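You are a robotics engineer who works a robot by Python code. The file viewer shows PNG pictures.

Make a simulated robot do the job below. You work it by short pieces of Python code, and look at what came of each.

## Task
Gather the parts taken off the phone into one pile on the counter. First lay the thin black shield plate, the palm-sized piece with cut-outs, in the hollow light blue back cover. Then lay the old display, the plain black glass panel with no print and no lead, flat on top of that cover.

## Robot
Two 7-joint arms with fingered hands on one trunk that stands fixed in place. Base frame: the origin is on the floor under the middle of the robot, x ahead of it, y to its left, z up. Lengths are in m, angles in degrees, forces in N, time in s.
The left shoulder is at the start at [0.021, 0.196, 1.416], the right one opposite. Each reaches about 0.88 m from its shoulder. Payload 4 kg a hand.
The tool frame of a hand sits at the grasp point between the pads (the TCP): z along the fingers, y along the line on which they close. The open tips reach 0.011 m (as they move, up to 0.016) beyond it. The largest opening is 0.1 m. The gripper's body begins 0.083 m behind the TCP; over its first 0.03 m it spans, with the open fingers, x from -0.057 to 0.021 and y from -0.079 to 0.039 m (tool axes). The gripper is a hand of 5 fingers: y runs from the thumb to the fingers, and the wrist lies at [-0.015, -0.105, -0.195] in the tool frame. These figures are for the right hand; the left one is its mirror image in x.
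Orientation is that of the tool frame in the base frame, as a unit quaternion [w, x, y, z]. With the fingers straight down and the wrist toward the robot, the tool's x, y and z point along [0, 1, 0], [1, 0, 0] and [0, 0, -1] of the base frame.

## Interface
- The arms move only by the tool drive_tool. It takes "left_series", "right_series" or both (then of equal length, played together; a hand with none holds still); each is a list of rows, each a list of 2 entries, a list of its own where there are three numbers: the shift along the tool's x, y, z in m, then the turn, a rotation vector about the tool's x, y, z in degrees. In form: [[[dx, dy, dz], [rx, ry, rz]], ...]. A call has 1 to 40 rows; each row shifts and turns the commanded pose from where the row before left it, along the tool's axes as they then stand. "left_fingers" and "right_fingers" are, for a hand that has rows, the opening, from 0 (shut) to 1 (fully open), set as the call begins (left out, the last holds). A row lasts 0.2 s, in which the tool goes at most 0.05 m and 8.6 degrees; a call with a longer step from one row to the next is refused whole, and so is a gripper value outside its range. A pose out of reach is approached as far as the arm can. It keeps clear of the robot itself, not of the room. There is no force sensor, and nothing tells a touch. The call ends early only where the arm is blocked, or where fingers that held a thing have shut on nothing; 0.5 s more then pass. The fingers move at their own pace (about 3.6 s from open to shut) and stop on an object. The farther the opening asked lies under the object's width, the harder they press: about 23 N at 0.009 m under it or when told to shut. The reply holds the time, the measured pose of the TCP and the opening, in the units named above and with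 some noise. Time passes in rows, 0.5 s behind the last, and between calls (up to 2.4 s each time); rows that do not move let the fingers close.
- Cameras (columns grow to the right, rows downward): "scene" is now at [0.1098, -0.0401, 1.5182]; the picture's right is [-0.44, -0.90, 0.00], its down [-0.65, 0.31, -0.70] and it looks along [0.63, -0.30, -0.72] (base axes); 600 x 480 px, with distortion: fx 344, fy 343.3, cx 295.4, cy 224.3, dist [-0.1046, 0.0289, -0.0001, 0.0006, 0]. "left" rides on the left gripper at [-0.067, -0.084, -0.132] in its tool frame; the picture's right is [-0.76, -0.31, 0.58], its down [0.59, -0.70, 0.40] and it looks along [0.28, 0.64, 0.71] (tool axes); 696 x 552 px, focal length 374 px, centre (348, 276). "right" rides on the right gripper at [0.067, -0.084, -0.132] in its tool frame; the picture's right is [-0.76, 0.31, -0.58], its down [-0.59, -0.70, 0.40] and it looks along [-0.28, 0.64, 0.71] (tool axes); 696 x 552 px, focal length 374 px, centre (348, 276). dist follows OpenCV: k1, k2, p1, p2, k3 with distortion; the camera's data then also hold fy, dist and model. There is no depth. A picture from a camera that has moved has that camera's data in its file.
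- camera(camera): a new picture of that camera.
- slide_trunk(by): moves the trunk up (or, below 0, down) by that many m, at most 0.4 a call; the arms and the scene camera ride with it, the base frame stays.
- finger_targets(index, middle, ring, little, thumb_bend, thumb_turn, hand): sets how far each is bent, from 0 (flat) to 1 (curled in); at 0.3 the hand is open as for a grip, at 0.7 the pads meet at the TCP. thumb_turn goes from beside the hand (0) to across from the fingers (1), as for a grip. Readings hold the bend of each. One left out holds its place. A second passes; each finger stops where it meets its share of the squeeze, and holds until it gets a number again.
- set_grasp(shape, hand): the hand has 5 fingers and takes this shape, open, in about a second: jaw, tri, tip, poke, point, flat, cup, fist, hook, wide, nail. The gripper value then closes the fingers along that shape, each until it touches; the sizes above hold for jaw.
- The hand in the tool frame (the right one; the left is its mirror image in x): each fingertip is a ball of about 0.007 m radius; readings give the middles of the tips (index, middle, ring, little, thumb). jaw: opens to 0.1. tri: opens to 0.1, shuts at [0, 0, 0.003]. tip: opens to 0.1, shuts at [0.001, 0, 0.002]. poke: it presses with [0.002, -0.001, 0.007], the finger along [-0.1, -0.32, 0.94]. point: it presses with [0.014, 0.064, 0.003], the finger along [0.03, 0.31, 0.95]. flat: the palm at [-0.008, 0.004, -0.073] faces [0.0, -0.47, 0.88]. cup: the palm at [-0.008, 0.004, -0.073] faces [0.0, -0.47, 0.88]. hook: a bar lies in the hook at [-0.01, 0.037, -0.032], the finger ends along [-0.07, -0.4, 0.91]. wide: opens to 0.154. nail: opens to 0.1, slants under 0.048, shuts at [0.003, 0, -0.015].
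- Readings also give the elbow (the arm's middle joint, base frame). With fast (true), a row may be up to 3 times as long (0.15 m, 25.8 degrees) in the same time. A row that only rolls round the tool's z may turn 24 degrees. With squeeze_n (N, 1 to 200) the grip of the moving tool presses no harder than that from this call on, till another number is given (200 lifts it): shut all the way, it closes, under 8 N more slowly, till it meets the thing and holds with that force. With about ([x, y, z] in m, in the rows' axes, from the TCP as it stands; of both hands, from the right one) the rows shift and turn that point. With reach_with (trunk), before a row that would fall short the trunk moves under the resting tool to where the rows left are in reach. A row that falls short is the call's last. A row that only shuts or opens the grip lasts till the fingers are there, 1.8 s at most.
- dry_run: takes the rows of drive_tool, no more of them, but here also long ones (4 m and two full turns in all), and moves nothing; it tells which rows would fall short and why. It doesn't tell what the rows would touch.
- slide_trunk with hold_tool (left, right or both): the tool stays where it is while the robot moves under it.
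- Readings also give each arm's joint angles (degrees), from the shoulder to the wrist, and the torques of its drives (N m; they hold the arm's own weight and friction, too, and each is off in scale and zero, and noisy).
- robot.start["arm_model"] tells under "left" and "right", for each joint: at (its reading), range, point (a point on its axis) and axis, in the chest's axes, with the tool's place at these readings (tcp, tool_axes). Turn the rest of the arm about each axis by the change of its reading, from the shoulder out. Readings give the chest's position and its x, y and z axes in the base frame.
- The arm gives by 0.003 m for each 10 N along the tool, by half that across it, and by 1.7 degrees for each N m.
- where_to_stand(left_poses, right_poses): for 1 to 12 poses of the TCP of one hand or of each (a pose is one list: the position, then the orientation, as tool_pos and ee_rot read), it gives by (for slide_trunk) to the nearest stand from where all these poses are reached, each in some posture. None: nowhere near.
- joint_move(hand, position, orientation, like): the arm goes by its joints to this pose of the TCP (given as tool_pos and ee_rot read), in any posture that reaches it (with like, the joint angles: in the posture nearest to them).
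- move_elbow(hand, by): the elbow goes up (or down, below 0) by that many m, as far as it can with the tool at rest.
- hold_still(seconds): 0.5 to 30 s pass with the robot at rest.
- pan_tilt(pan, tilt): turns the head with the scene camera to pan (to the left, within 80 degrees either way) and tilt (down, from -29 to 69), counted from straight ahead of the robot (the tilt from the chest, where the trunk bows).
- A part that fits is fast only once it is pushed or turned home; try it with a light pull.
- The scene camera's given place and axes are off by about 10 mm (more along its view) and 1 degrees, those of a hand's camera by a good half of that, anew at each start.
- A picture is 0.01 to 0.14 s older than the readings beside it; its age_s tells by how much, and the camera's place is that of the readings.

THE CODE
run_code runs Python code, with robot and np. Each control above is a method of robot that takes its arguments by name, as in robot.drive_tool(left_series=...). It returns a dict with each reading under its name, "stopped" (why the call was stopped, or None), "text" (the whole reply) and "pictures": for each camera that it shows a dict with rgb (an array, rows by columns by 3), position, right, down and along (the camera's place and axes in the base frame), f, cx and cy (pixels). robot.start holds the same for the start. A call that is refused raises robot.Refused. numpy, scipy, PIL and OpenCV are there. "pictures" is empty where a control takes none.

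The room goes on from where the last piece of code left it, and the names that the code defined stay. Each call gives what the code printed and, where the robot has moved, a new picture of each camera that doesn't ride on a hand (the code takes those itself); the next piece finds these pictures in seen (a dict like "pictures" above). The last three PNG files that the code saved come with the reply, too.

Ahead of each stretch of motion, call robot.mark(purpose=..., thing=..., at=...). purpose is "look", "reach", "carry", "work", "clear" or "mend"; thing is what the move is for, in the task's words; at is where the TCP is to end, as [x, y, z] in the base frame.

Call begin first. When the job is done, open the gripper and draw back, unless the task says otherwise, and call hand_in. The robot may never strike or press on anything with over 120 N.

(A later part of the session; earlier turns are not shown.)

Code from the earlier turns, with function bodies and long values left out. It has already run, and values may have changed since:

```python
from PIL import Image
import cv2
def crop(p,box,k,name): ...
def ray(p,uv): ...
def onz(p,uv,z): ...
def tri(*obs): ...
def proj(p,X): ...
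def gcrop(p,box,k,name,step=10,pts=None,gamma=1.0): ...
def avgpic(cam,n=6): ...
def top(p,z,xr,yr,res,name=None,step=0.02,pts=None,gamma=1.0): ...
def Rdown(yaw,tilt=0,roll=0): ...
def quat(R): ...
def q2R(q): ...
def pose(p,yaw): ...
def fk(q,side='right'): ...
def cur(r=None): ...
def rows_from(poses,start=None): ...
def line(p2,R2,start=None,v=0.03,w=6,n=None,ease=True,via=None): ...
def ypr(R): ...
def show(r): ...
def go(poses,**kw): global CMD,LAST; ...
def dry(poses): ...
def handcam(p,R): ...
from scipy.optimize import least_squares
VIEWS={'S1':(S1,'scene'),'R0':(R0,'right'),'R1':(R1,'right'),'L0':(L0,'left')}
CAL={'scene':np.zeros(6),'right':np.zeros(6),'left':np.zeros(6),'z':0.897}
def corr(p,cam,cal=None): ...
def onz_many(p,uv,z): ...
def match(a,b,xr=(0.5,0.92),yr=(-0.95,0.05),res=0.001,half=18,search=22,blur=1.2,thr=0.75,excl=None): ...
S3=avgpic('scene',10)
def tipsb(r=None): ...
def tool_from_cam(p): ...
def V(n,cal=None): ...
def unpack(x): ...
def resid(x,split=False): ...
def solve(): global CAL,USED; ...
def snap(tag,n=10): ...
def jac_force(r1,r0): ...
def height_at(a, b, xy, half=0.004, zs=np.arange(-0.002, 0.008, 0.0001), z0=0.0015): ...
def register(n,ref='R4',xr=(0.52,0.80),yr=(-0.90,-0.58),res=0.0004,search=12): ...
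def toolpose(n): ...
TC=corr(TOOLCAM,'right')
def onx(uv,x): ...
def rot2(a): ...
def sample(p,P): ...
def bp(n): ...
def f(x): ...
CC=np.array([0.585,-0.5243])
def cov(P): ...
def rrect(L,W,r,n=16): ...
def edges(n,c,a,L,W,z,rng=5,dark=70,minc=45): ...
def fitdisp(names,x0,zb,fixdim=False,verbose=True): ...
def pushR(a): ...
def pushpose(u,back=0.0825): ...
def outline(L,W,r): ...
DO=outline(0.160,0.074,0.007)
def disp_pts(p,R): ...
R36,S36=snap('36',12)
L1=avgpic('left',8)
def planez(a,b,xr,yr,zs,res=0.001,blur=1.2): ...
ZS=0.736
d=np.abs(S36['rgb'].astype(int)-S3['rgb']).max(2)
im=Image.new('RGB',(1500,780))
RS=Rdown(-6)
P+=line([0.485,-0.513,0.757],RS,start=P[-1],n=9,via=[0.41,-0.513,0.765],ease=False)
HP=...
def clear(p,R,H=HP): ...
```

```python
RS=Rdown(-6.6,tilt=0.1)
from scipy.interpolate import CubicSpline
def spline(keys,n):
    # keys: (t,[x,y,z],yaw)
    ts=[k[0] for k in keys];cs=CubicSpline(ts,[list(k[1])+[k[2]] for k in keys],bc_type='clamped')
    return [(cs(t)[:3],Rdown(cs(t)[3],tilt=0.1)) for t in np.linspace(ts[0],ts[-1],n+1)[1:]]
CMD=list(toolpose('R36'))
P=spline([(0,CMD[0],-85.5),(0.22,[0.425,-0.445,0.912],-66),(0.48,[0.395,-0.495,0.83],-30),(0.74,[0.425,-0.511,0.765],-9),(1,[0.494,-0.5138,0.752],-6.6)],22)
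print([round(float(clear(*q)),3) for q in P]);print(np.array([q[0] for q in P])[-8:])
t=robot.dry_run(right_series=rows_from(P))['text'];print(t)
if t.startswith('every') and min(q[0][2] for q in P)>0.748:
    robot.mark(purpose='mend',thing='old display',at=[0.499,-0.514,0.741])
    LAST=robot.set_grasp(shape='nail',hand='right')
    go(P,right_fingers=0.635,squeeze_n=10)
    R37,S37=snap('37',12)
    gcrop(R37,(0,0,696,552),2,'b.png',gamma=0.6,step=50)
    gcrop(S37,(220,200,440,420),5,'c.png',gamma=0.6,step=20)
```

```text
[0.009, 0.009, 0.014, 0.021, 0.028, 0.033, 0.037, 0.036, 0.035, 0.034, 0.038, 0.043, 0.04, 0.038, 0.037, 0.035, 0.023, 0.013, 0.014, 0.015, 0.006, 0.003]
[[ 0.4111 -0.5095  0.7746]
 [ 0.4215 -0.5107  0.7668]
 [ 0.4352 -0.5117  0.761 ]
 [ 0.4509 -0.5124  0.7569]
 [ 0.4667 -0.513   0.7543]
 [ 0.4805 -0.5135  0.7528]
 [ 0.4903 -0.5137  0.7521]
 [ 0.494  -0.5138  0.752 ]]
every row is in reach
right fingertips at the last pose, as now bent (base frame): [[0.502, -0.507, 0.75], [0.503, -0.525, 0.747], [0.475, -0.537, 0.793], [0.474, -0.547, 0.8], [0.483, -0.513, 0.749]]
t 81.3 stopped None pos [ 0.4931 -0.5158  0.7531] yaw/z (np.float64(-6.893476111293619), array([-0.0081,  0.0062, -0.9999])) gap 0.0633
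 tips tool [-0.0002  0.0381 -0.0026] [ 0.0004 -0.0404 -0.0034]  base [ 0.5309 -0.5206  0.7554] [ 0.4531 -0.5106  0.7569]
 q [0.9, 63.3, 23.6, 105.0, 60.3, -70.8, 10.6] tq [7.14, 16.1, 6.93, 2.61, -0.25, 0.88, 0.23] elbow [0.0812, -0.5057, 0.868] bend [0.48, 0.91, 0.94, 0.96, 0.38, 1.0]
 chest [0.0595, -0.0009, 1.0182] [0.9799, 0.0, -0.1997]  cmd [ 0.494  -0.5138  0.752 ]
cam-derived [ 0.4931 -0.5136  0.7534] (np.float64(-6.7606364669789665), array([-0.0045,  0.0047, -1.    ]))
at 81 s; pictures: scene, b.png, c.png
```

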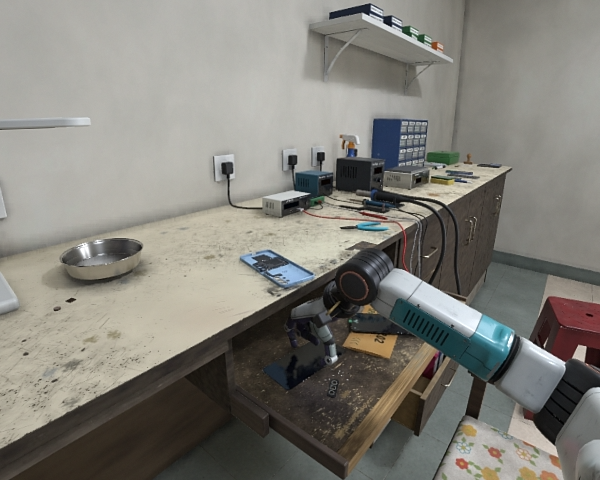

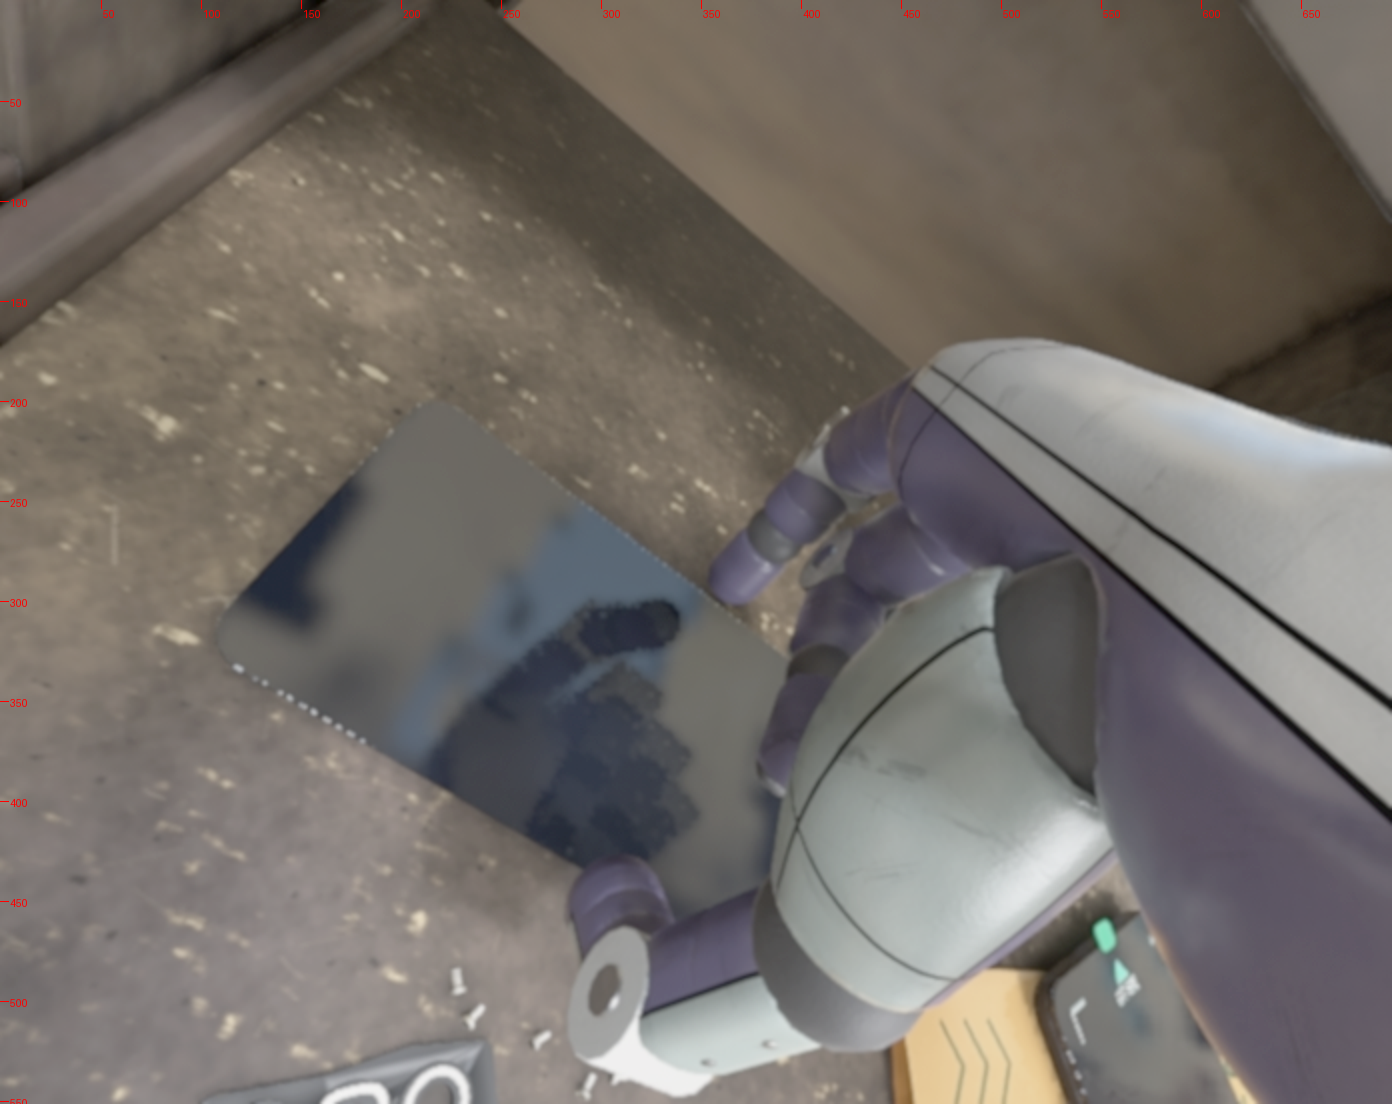

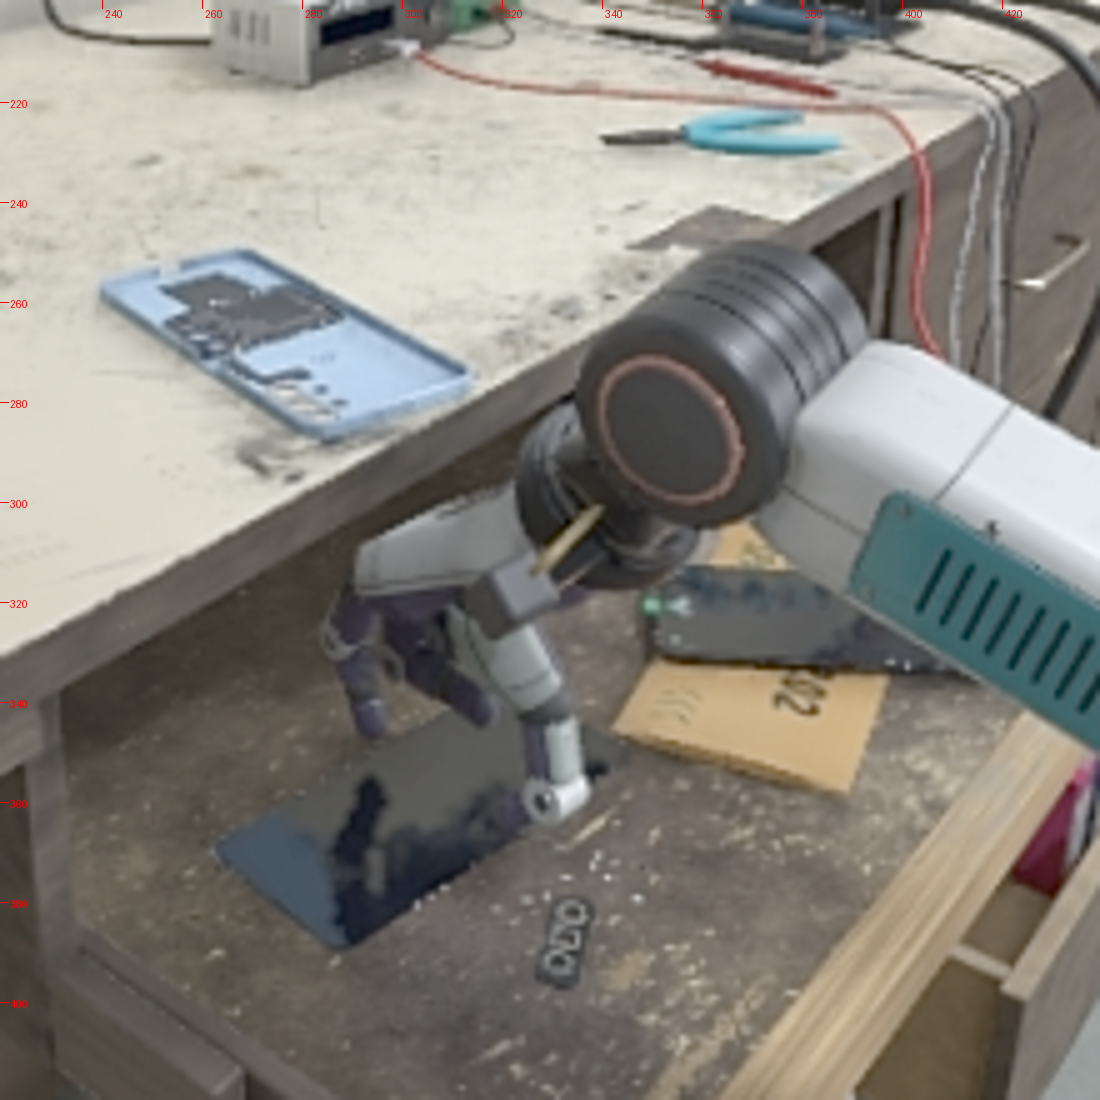

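```python
def match2(a,b,z,xr,yr,res=0.0005,half=16,search=10,blur=1.5,thr=0.75,okfun=None):
    out=[];ims=[];xs=np.arange(xr[1],xr[0],-res); ys=np.arange(yr[1],yr[0],-res);XX,YY=np.meshgrid(xs,ys,indexing='ij')
    P=np.stack([XX.ravel(),YY.ravel(),XX.ravel()*0+z],-1);m=np.ones(XX.shape,bool)
    for n in (a,b):
        g=np.log(top(V(n),z,xr,yr,res).mean(2)+15).astype(np.float32);ims.append(cv2.GaussianBlur(g,(0,0),blur)-cv2.GaussianBlur(g,(0,0),blur*4))
        uv=proj(V(n),P);h,w=VIEWS[n][0]['rgb'].shape[:2];ok=(uv[:,0]>2)&(uv[:,0]<w-3)&(uv[:,1]>2)&(uv[:,1]<h-3)
        if n[0]=='R': ok&=~(((uv[:,0]>335)&(uv[:,1]>170))|((uv[:,0]>(245 if n=='R0' else 275))&(uv[:,1]>(470 if n=='R0' else 400))))
        m&=ok.reshape(XX.shape)
    if okfun: m&=okfun(XX,YY)
    m=cv2.erode(m.astype(np.uint8),np.ones((2*half+3,2*half+3),np.uint8))
    pts=cv2.goodFeaturesToTrack(ims[0],200,0.01,half*0.6,mask=m,blockSize=7);H,W=m.shape
    for c,r in pts[:,0].astype(int):
        if r-half<0 or c-half<0 or r+half>=H or c+half>=W: continue
        r0=max(0,r-half-search);c0=max(0,c-half-search)
        cc=cv2.matchTemplate(ims[1][r0:r+half+search+1,c0:c+half+search+1],ims[0][r-half:r+half+1,c-half:c+half+1],cv2.TM_CCOEFF_NORMED)
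        _,mx,_,(j,i)=cv2.minMaxLoc(cc)
        if mx<thr or i in(0,cc.shape[0]-1) or j in(0,cc.shape[1]-1): continue
        di=0.5*(cc[i-1,j]-cc[i+1,j])/(cc[i-1,j]-2*cc[i,j]+cc[i+1,j]);dj=0.5*(cc[i,j-1]-cc[i,j+1])/(cc[i,j-1]-2*cc[i,j]+cc[i,j+1])
        out.append(np.r_[xr[1]-r*res,yr[1]-c*res,z,proj(V(b),[xr[1]-(r0+i+di+half)*res,yr[1]-(c0+j+dj+half)*res,z])[0]])
    return np.array(out)
def shelf_ok(X,Y):
    q=(np.stack([X,Y],-1)-[0.499,-0.5138])@rot2(-6.6)
    return ~((abs(q[...,0])<0.042)&(abs(q[...,1])<0.085))&~((Y<-0.59)&(X<0.52))
def reg2(n,ref,**kw):
    m=match2(ref,n,ZS,(0.35,0.62),(-0.64,-0.383),okfun=shelf_ok,**kw)
    def f(c):
        CAL['pv'][n]=c; e=((proj(V(n),m[:,:3])-m[:,3:])/0.4).ravel()
        return np.r_[np.sign(e)*np.sqrt(np.log1p(e*e)),c[:3]/0.001,c[3:]/0.003]
    s=least_squares(f,np.zeros(6),x_scale=0.001);CAL['pv'][n]=s.x;print(n,len(m),s.x,np.median(abs(s.fun)))
for ref in ['S3','R0']:
    reg2('R37',ref,blur=3.5,half=20);print(toolpose('R37')[0],ypr(toolpose('R37')[1]))
p,R=toolpose('R37');tb=p+R37['tips'][[0,4]]@R.T;print(tb)
DC=np.array([0.499,-0.5138]);DA=83.4
top(V('R37'),ZS+0.001,(0.44,0.57),(-0.57,-0.41),0.00014,'a.png',step=0.01,gamma=0.6,pts=np.r_[tb[:,:2],DO[:,:2]@rot2(DA).T+DC]);
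gcrop(R37,(285,250,405,340),10,'b.png',gamma=0.45)
gcrop(R37,(355,350,415,410),12,'c.png',gamma=0.55,pts=proj(TC,R37['tips'][[1]]))
```

```text
R37 51 [ 0.0005  0.0002  0.0003  0.0016  0.0006 -0.0016] 0.7005921010119254
[ 0.4934 -0.5133  0.7535] (np.float64(-6.854598786386418), array([-0.0051,  0.0064, -1.    ]))
R37 52 [ 0.0007  0.0001 -0.0003  0.0005 -0.0005  0.0016] 0.768502152394554
[ 0.494  -0.5133  0.7531] (np.float64(-6.6665278373293155), array([-0.0041,  0.0053, -1.    ]))
[[ 0.5319 -0.518   0.7555]
 [ 0.454  -0.5083  0.7566]]
at 81 s; pictures: a.png, b.png, c.png
```

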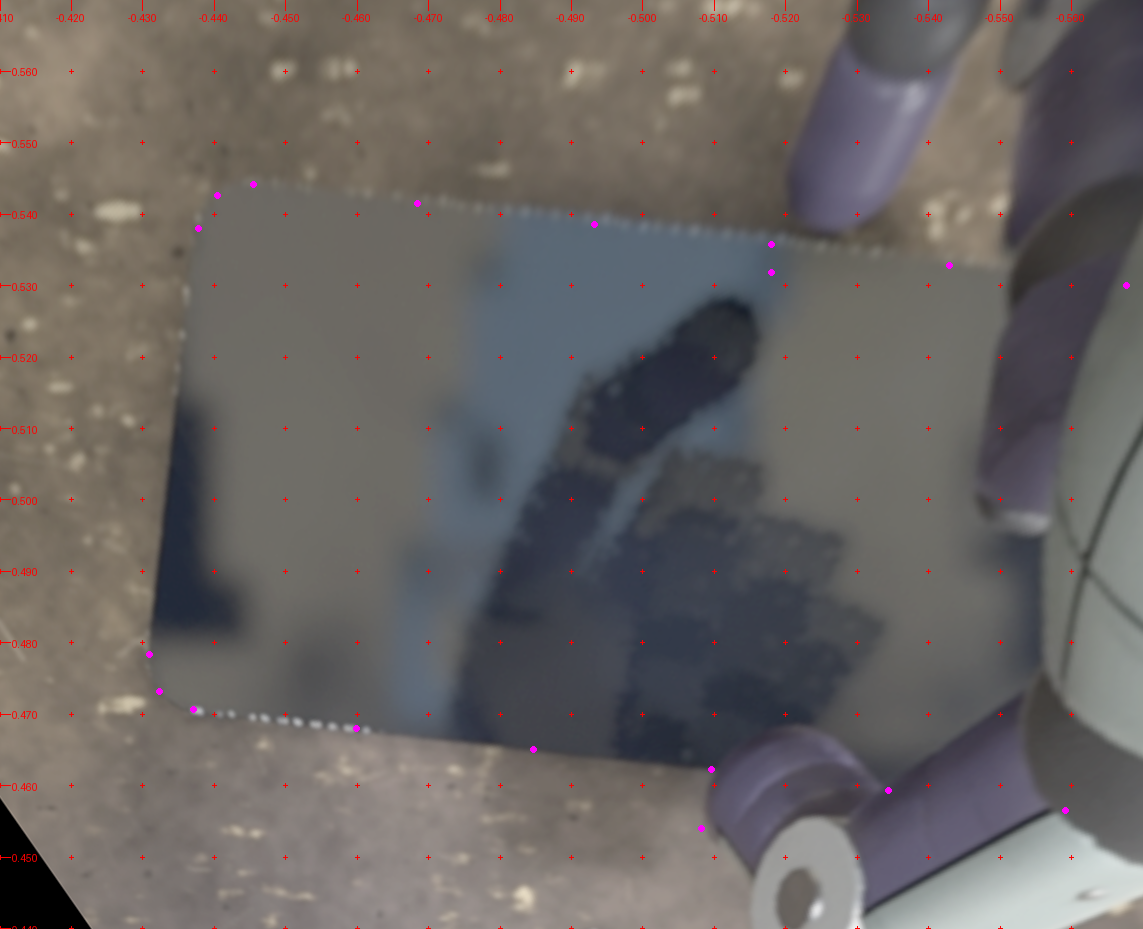

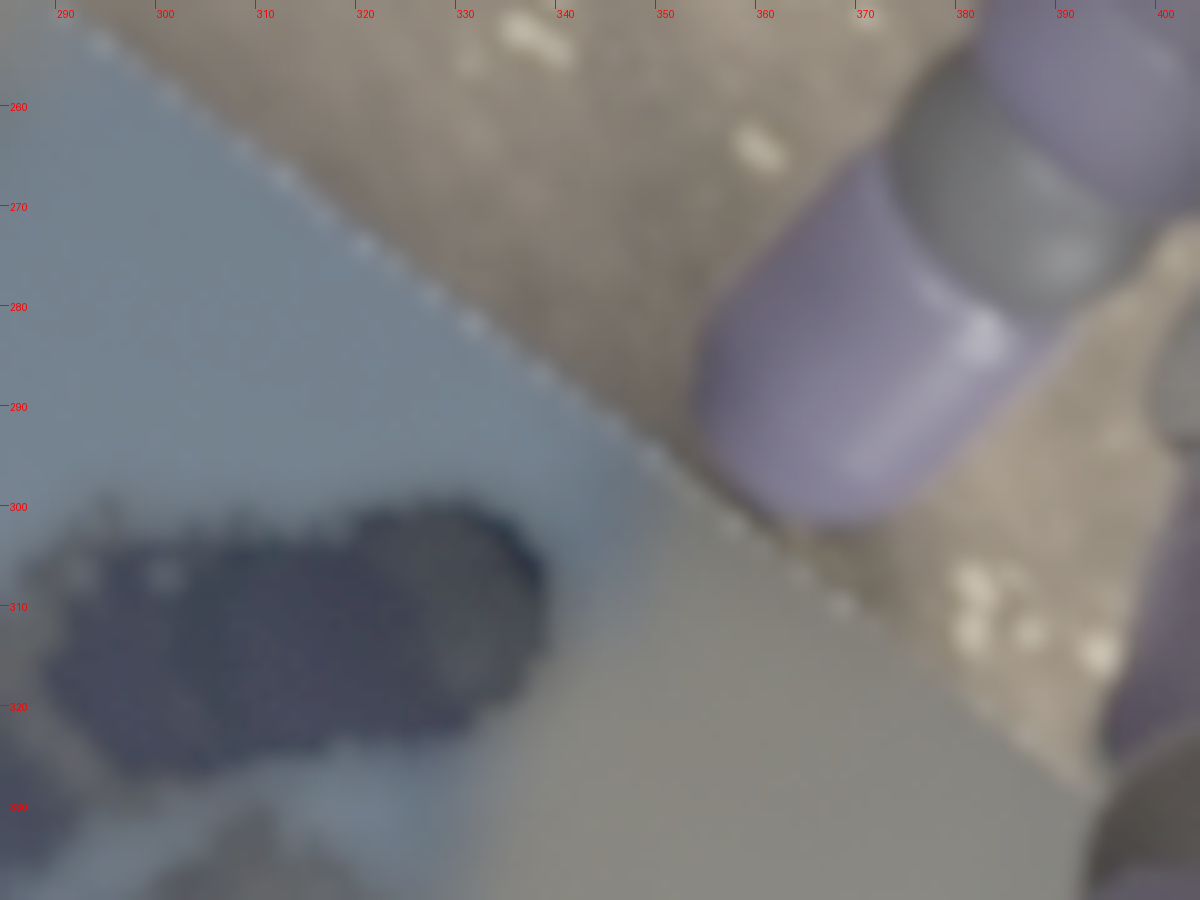

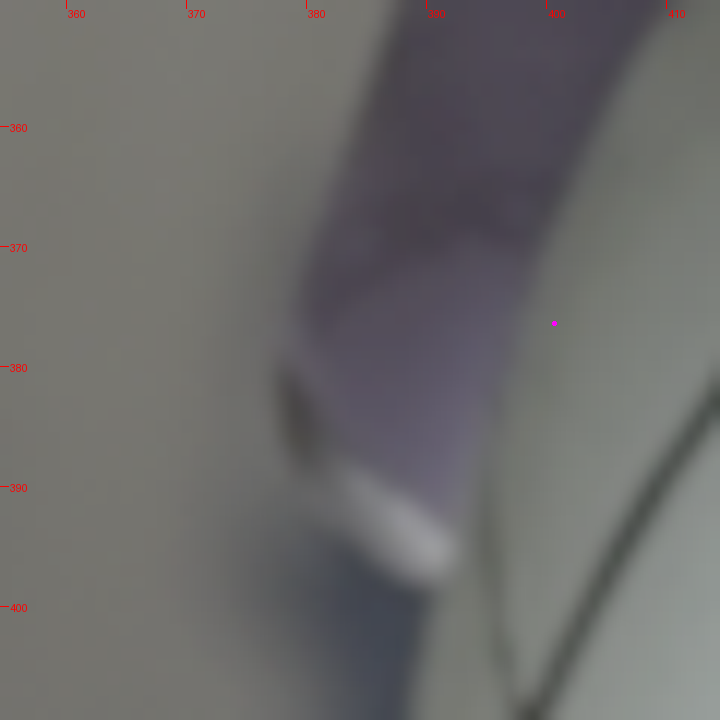

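```python
DC=np.array([0.4993,-0.5137]);DA=83.65
p,R=toolpose('R37');CMD=[p,R]
RS=Rdown(DA-90,tilt=0.35);lat=np.r_[rot2(DA)@[0,1],0];ax=np.r_[rot2(DA)@[1,0],0]
G=np.r_[DC,ZS+0.011]+lat*0.0013-RS@np.array([0.0006,-0.001,-0.003]);print(G)
go(line(G,RS,n=3))
R38,S38=snap('38',12);reg2('R38','R37');p,R=toolpose('R38');print(p,ypr(R))
tb=p+R38['tips'][[0,4]]@R.T;print((tb[:,:2]-DC)@rot2(DA),tb[:,2]-ZS)
top(V('R38'),ZS+0.001,(0.44,0.57),(-0.57,-0.41),0.00014,'a.png',step=0.01,gamma=0.6,pts=np.r_[tb[:,:2],DO[:,:2]@rot2(DA).T+DC]);
gcrop(R38,(230,230,440,540),4,'b.png',gamma=0.55,pts=proj(TC,R38['tips'][[0,4]]))
```

```text
[ 0.4989 -0.5143  0.744 ]
t 82.2 stopped None pos [ 0.499  -0.5159  0.7453] yaw/z (np.float64(-6.322790252433529), array([-0.0053,  0.006 , -1.    ])) gap 0.0633
 tips tool [-0.0002  0.0381 -0.0026] [ 0.0004 -0.0404 -0.0034]  base [ 0.5369 -0.5203  0.7477] [ 0.4589 -0.5111  0.7489]
 q [2.1, 63.2, 21.4, 103.6, 60.2, -69.3, 9.7] tq [6.99, 15.69, 7.13, 2.73, -0.29, 0.85, 0.25] elbow [0.086, -0.5096, 0.8682] bend [0.48, 0.91, 0.94, 0.96, 0.38, 1.0]
 chest [0.0595, -0.0009, 1.0182] [0.9798, 0.0, -0.1998]  cmd [ 0.4989 -0.5143  0.744 ]
cam-derived [ 0.499  -0.5134  0.7443] (np.float64(-6.314266812895098), array([-0.0031,  0.0039, -1.    ]))
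R38 136 [ 0.0002 -0.001   0.0003  0.0012 -0.0009  0.0027] 0.12093332484121258
[ 0.4995 -0.5141  0.7446] (np.float64(-6.156838038165997), array([-0.0022,  0.0051, -1.    ]))
[[-0.0004 -0.0384]
 [-0.0001  0.0401]] [0.0111 0.0121]
at 82 s; pictures: scene, a.png, b.png
```

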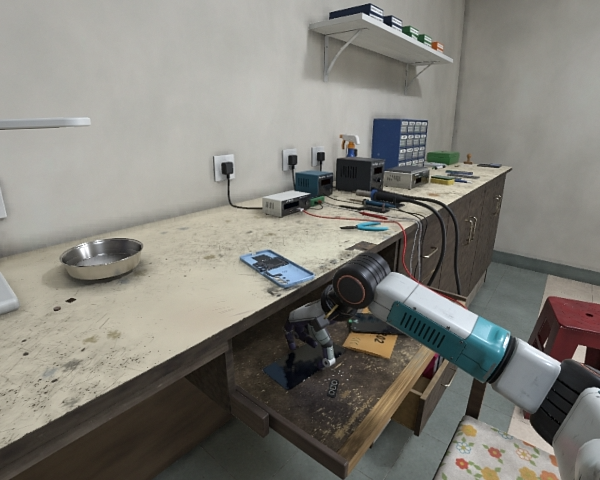

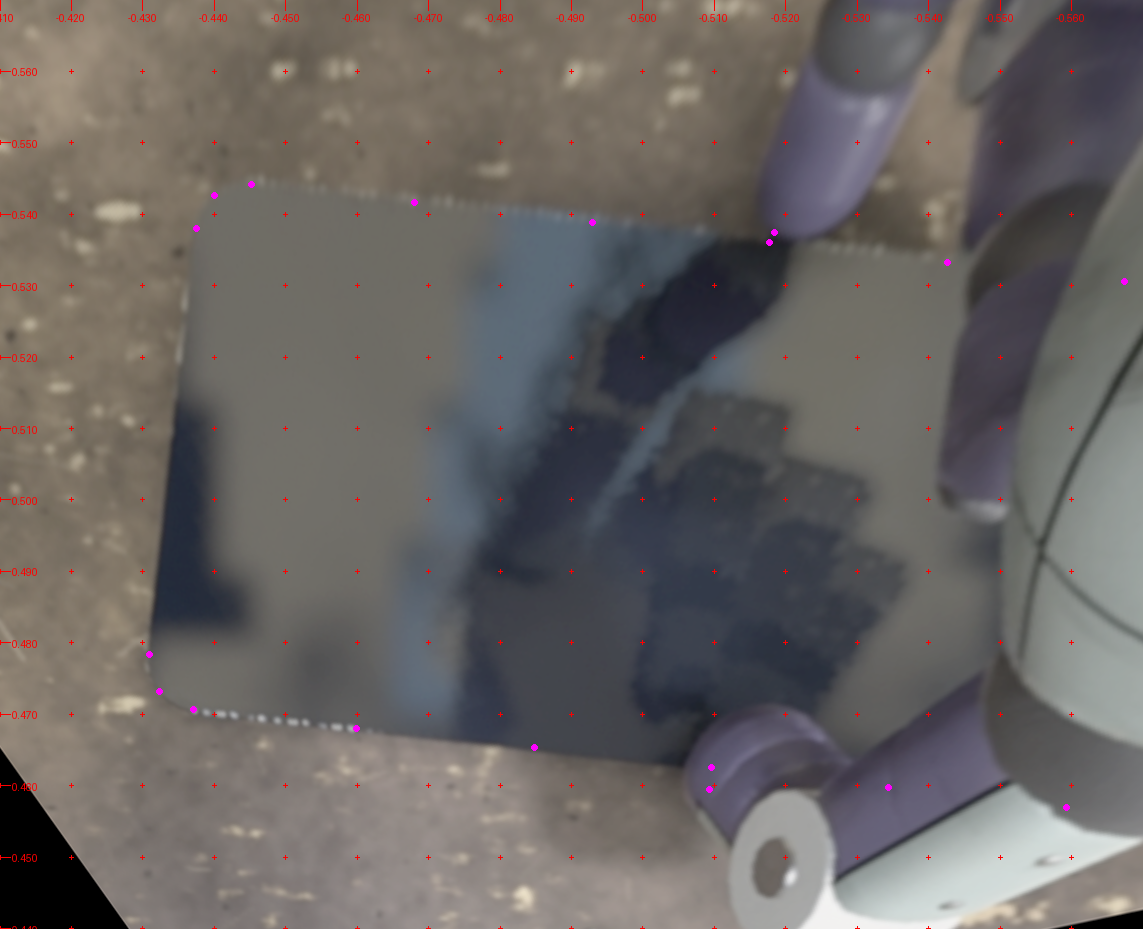

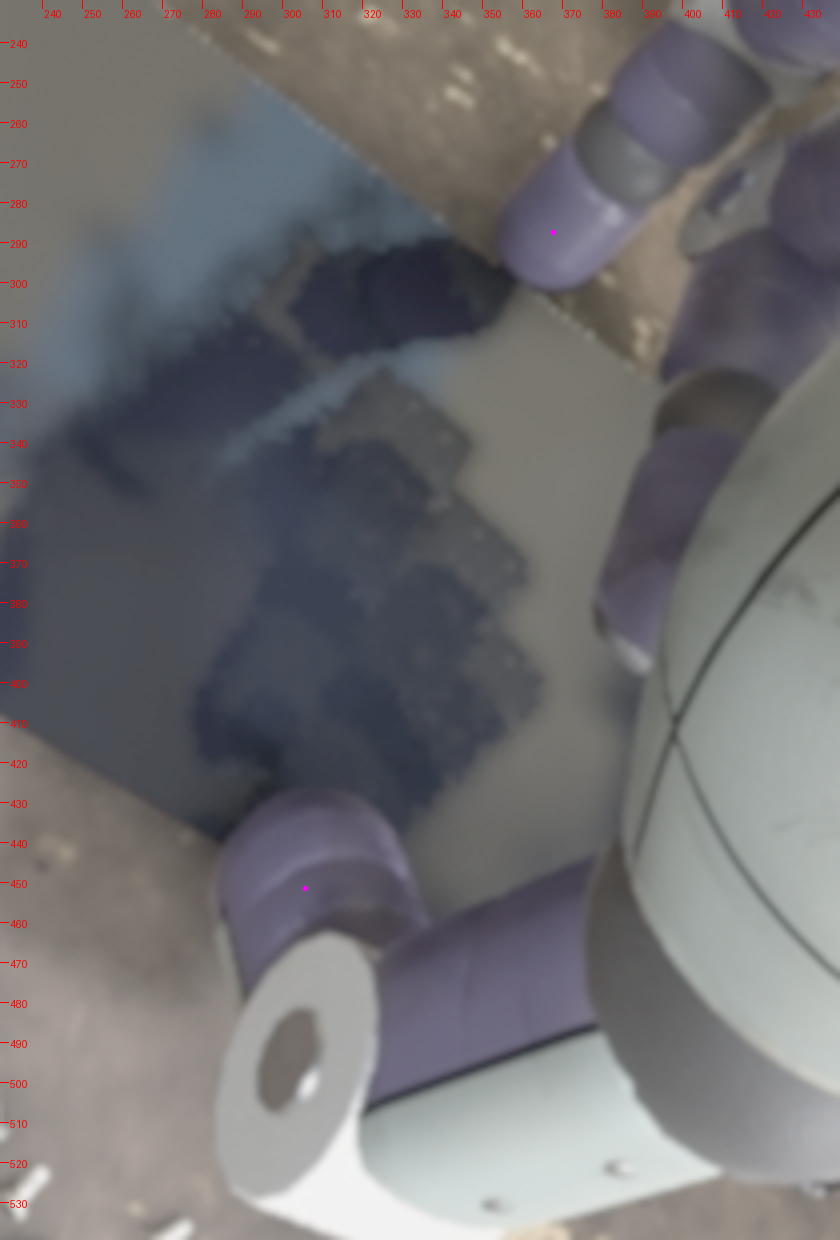

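```python
FREE=LAST
go([(G+[0,0,-dz],RS) for dz in (0.003,0.0055,0.0085)]);jac_force(LAST,FREE)
R39,S39=snap('39',8);reg2('R39','R37');p,R=toolpose('R39');print(p,ypr(R))
tb=p+R39['tips'][[0,4]]@R.T;print((tb[:,:2]-DC)@rot2(DA),tb[:,2]-ZS)
top(V('R39'),ZS+0.001,(0.44,0.57),(-0.57,-0.41),0.00014,'a.png',step=0.01,gamma=0.6,pts=np.r_[tb[:,:2],DO[:,:2]@rot2(DA).T+DC]);
gcrop(R39,(230,230,440,540),4,'b.png',gamma=0.55,pts=proj(TC,R39['tips'][[0,4]]))
```

```text
t 83.4 stopped None pos [ 0.499  -0.5167  0.7399] yaw/z (np.float64(-6.325125284573569), array([-0.0075, -0.0067, -0.9999])) gap 0.0631
 tips tool [-0.0003  0.039  -0.0026] [ 0.0004 -0.0395 -0.0039]  base [ 0.5377 -0.5213  0.7422] [ 0.4598 -0.5119  0.7441]
 q [2.4, 63.2, 20.4, 103.3, 59.4, -68.9, 9.8] tq [3.61, 13.45, 3.73, 1.25, -0.47, 0.54, 0.21] elbow [0.087, -0.507, 0.8662] bend [0.48, 0.91, 0.94, 0.96, 0.37, 1.0]
 chest [0.0598, 0.0013, 1.0192] [0.98, -0.0001, -0.1989]  cmd [ 0.4989 -0.5143  0.7355]
Jz [ 0.4202  0.3161  0.3979  0.177  -0.0036  0.104   0.0087] dtau [-3.38 -2.24 -3.4  -1.48 -0.18 -0.31 -0.04] F ext [-3.4628  0.6889  9.468 ]
cam-derived [ 0.4991 -0.5136  0.7402] (np.float64(-6.36003813014469), array([-0.0065, -0.007 , -1.    ]))
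R39 127 [ 0.0007 -0.0016  0.0006  0.0045 -0.0002  0.0023] 0.129174446129939
[ 0.5    -0.5145  0.7405] (np.float64(-6.226938225777507), array([-0.0064, -0.0025, -1.    ]))
[[-0.0009 -0.0398]
 [-0.0003  0.0387]] [0.0069 0.0086]
at 83 s; pictures: scene, a.png, b.png
```

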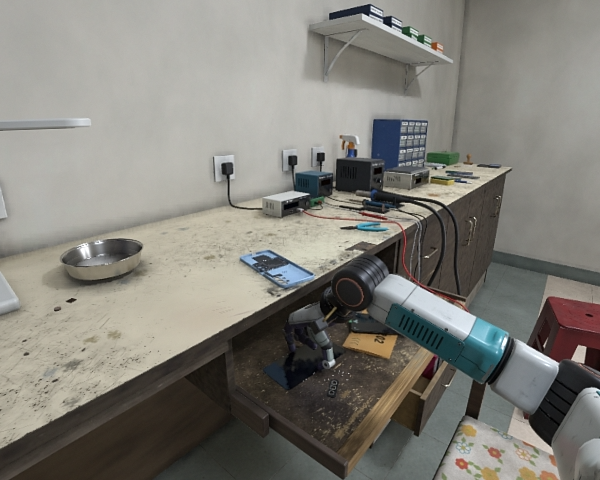

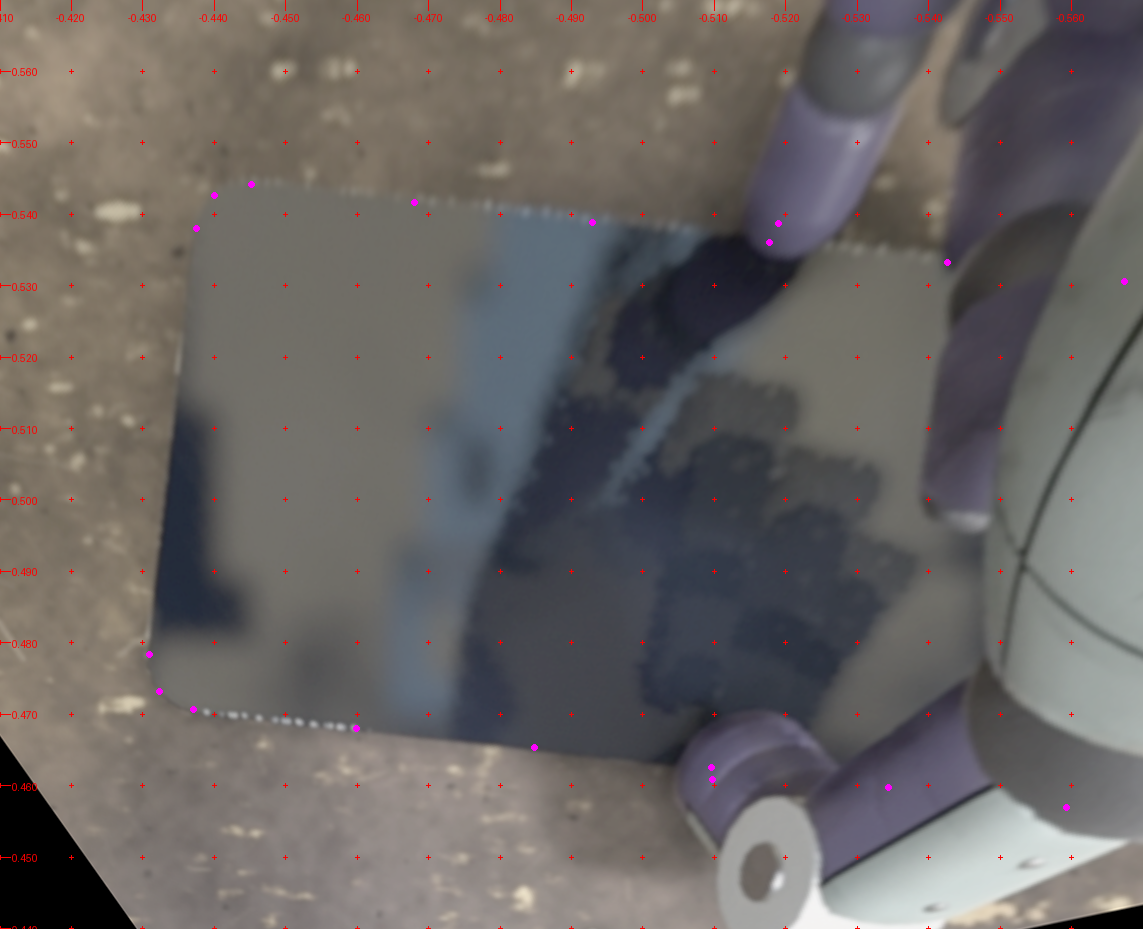

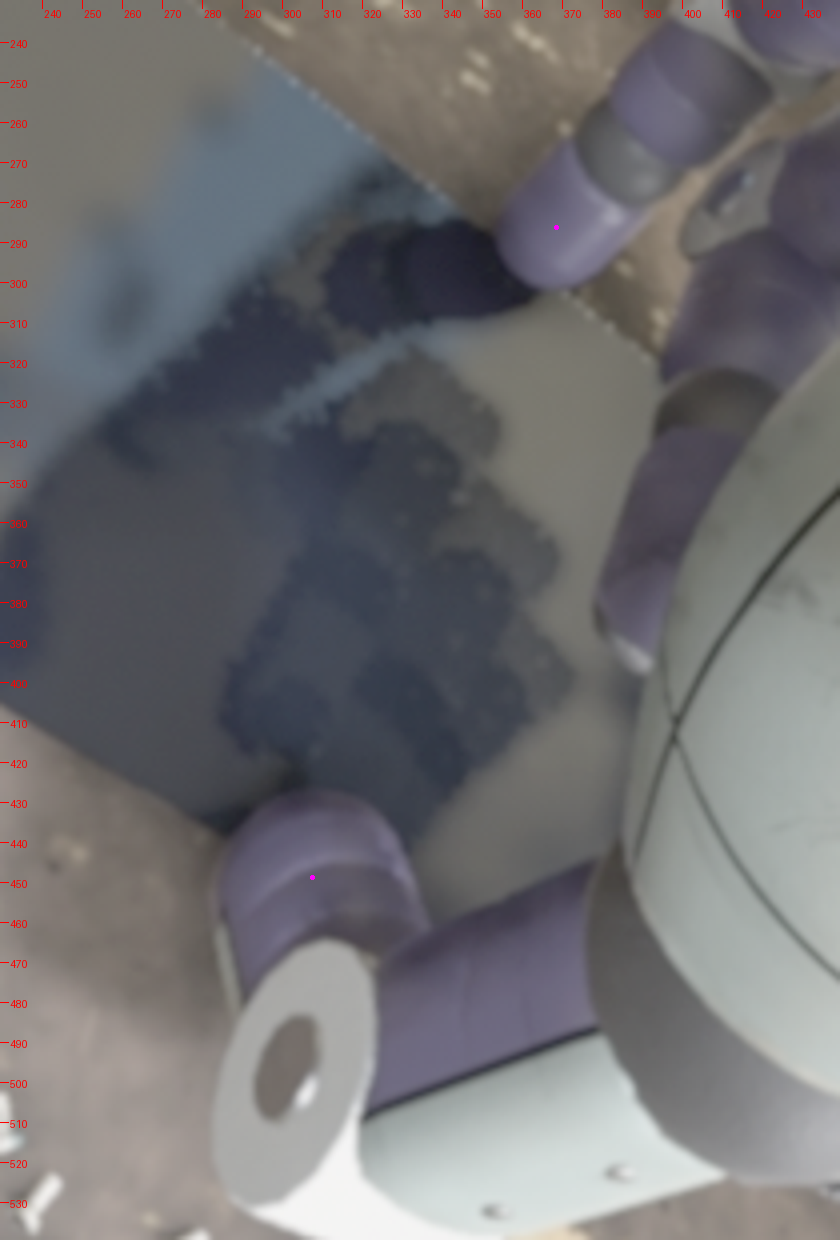

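```python
g3=CMD[0]+[0,0,-0.002]
go(line(g3,RS,n=2)+[(g3,RS)]*3,right_fingers=0.54,squeeze_n=7);jac_force(LAST,FREE)
R40,S40=snap('40',8);reg2('R40','R37');p,R=toolpose('R40');print(p,ypr(R))
tb=p+R40['tips'][[0,4]]@R.T;print((tb[:,:2]-DC)@rot2(DA),tb[:,2]-ZS)
top(V('R40'),ZS+0.001,(0.44,0.57),(-0.57,-0.41),0.00014,'a.png',step=0.01,gamma=0.6,pts=np.r_[tb[:,:2],DO[:,:2]@rot2(DA).T+DC]);
gcrop(R40,(230,230,440,540),4,'b.png',gamma=0.55,pts=proj(TC,R40['tips'][[0,4]]))
```

```text
t 85.1 stopped None pos [ 0.4987 -0.5138  0.7385] yaw/z (np.float64(-6.323910507726902), array([-0.0018, -0.007 , -1.    ])) gap 0.0604
 tips tool [-0.0001  0.0369 -0.0043] [ 0.0003 -0.0387 -0.0062]  base [ 0.5354 -0.5179  0.7428] [ 0.4603 -0.5092  0.7447]
 q [2.1, 62.8, 20.6, 103.4, 59.0, -68.4, 9.7] tq [4.28, 13.42, 3.1, 1.42, 0.11, -0.02, 0.27] elbow [0.0824, -0.5083, 0.8662] bend [0.5, 1.0, 1.0, 1.0, 0.37, 1.0]
 chest [0.0598, 0.0012, 1.0192] [0.98, -0.0001, -0.1989]  cmd [ 0.4989 -0.5143  0.7335]
Jz [ 0.4206  0.3159  0.398   0.1801 -0.0036  0.1055  0.0088] dtau [-2.71 -2.27 -4.03 -1.31  0.4  -0.87  0.02] F ext [-0.0606 -1.5546  8.3483]
cam-derived [ 0.4997 -0.5152  0.7387] (np.float64(-6.217904851567054), array([ 0.0011, -0.0077, -1.    ]))
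R40 127 [ 0.0006  0.0006 -0.0003  0.0005 -0.0014  0.0004] 0.11690536513247371
[ 0.5005 -0.5145  0.7384] (np.float64(-6.195557310197641), array([ 0.0025, -0.0072, -1.    ]))
[[-0.0006 -0.0381]
 [-0.0004  0.0375]] [0.0068 0.0085]
at 85 s; pictures: scene, a.png, b.png
```

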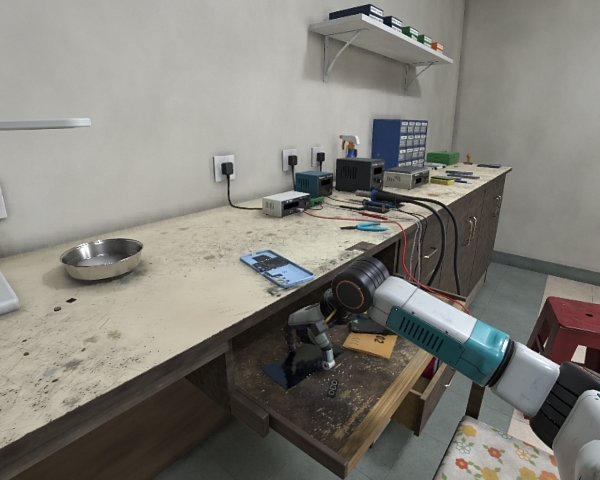

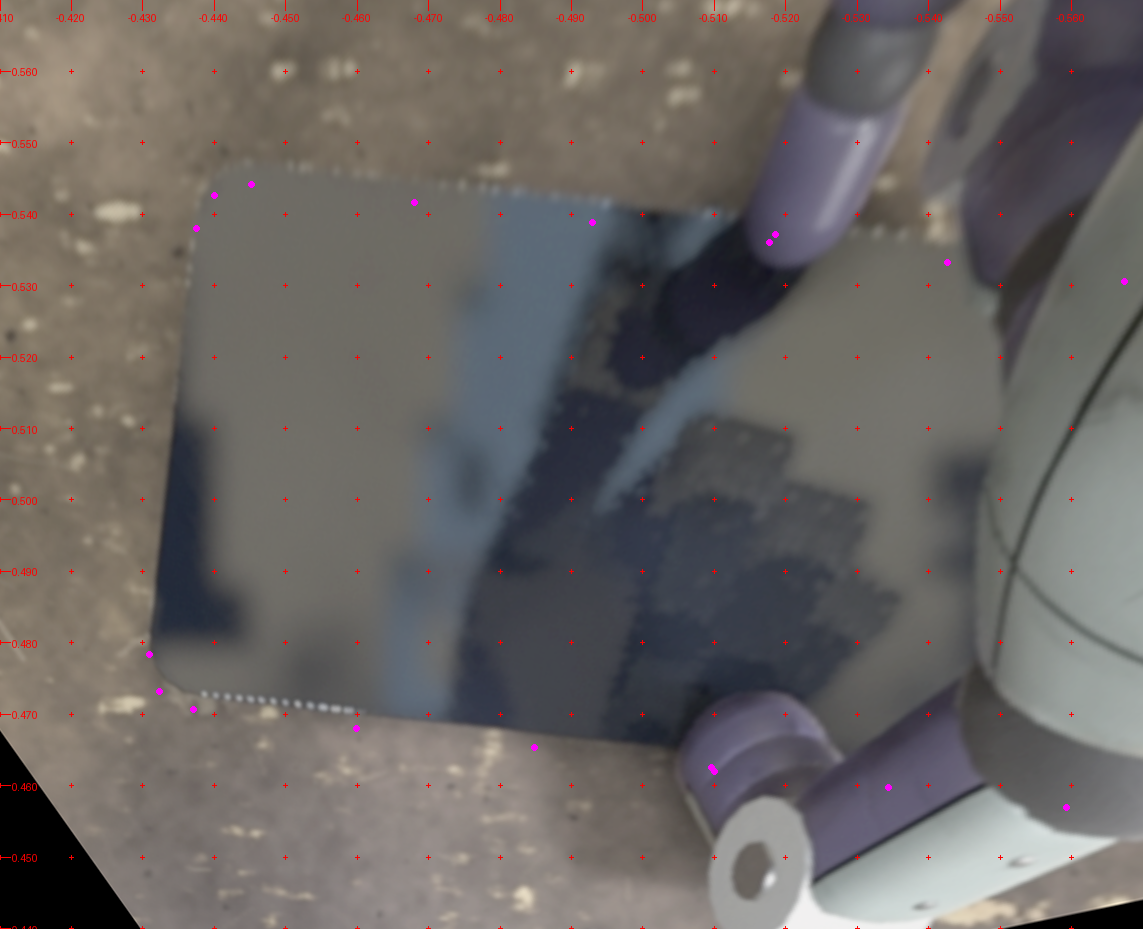

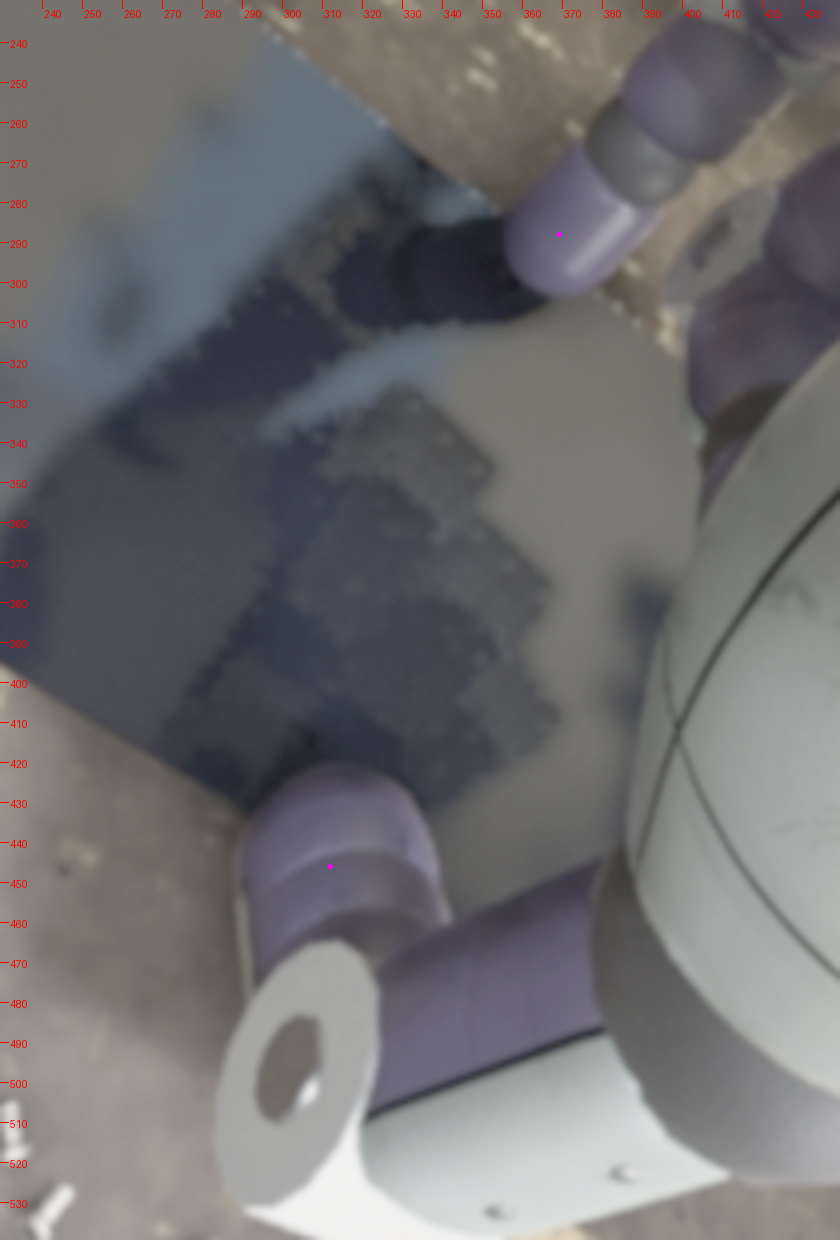

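```python
robot.mark(purpose='carry',thing='old display',at=[float(CC[0]),float(CC[1]),0.912])
b=CMD[0].copy()
go([(b+[0,0,dz],RS) for dz in (0.0015,0.003,0.0042,0.0052,0.0062,0.0075,0.009,0.011)]);jac_force(LAST,FREE)
R41,S41=snap('41',8);reg2('R41','R37');p,R=toolpose('R41');print(p,ypr(R))
gcrop(R41,(60,150,460,540),3,'b.png',gamma=0.55,step=20)
gcrop(R40,(60,150,460,540),3,'a.png',gamma=0.55,step=20)
gcrop(S41,(245,300,375,410),9,'c.png',gamma=0.6)
```

```text
t 87.0 stopped None pos [ 0.4993 -0.5166  0.7432] yaw/z (np.float64(-6.485702615800673), array([-0.0043, -0.0012, -1.    ])) gap 0.0606
 tips tool [-0.0001  0.0369 -0.0043] [ 0.0003 -0.0387 -0.0062]  base [ 0.536  -0.5209  0.7473] [ 0.4609 -0.5119  0.7496]
 q [2.3, 63.3, 21.1, 103.5, 59.9, -69.2, 9.7] tq [7.57, 16.47, 6.99, 2.86, -0.19, 0.73, 0.25] elbow [0.0852, -0.5077, 0.8657] bend [0.5, 1.0, 1.0, 1.0, 0.37, 1.0]
 chest [0.0603, -0.0003, 1.0175] [0.9799, 0.0, -0.1997]  cmd [ 0.4989 -0.5143  0.7445]
Jz [ 0.4199  0.3158  0.3981  0.1758 -0.0025  0.1049  0.009 ] dtau [ 0.58  0.78 -0.14  0.13  0.1  -0.12  0.  ] F ext [ 1.1166 -0.3772 -0.9877]
cam-derived [ 0.4986 -0.5155  0.7442] (np.float64(-6.3785584690070145), array([-0.0025,  0.0006, -1.    ]))
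R41 135 [ 0.0014  0.0005 -0.001   0.0002  0.0004  0.0033] 0.13756859824384354
[ 0.5002 -0.5148  0.7431] (np.float64(-6.188843356574399), array([-0.0028,  0.0008, -1.    ]))
at 87 s; pictures: scene, b.png, a.png, c.png
```

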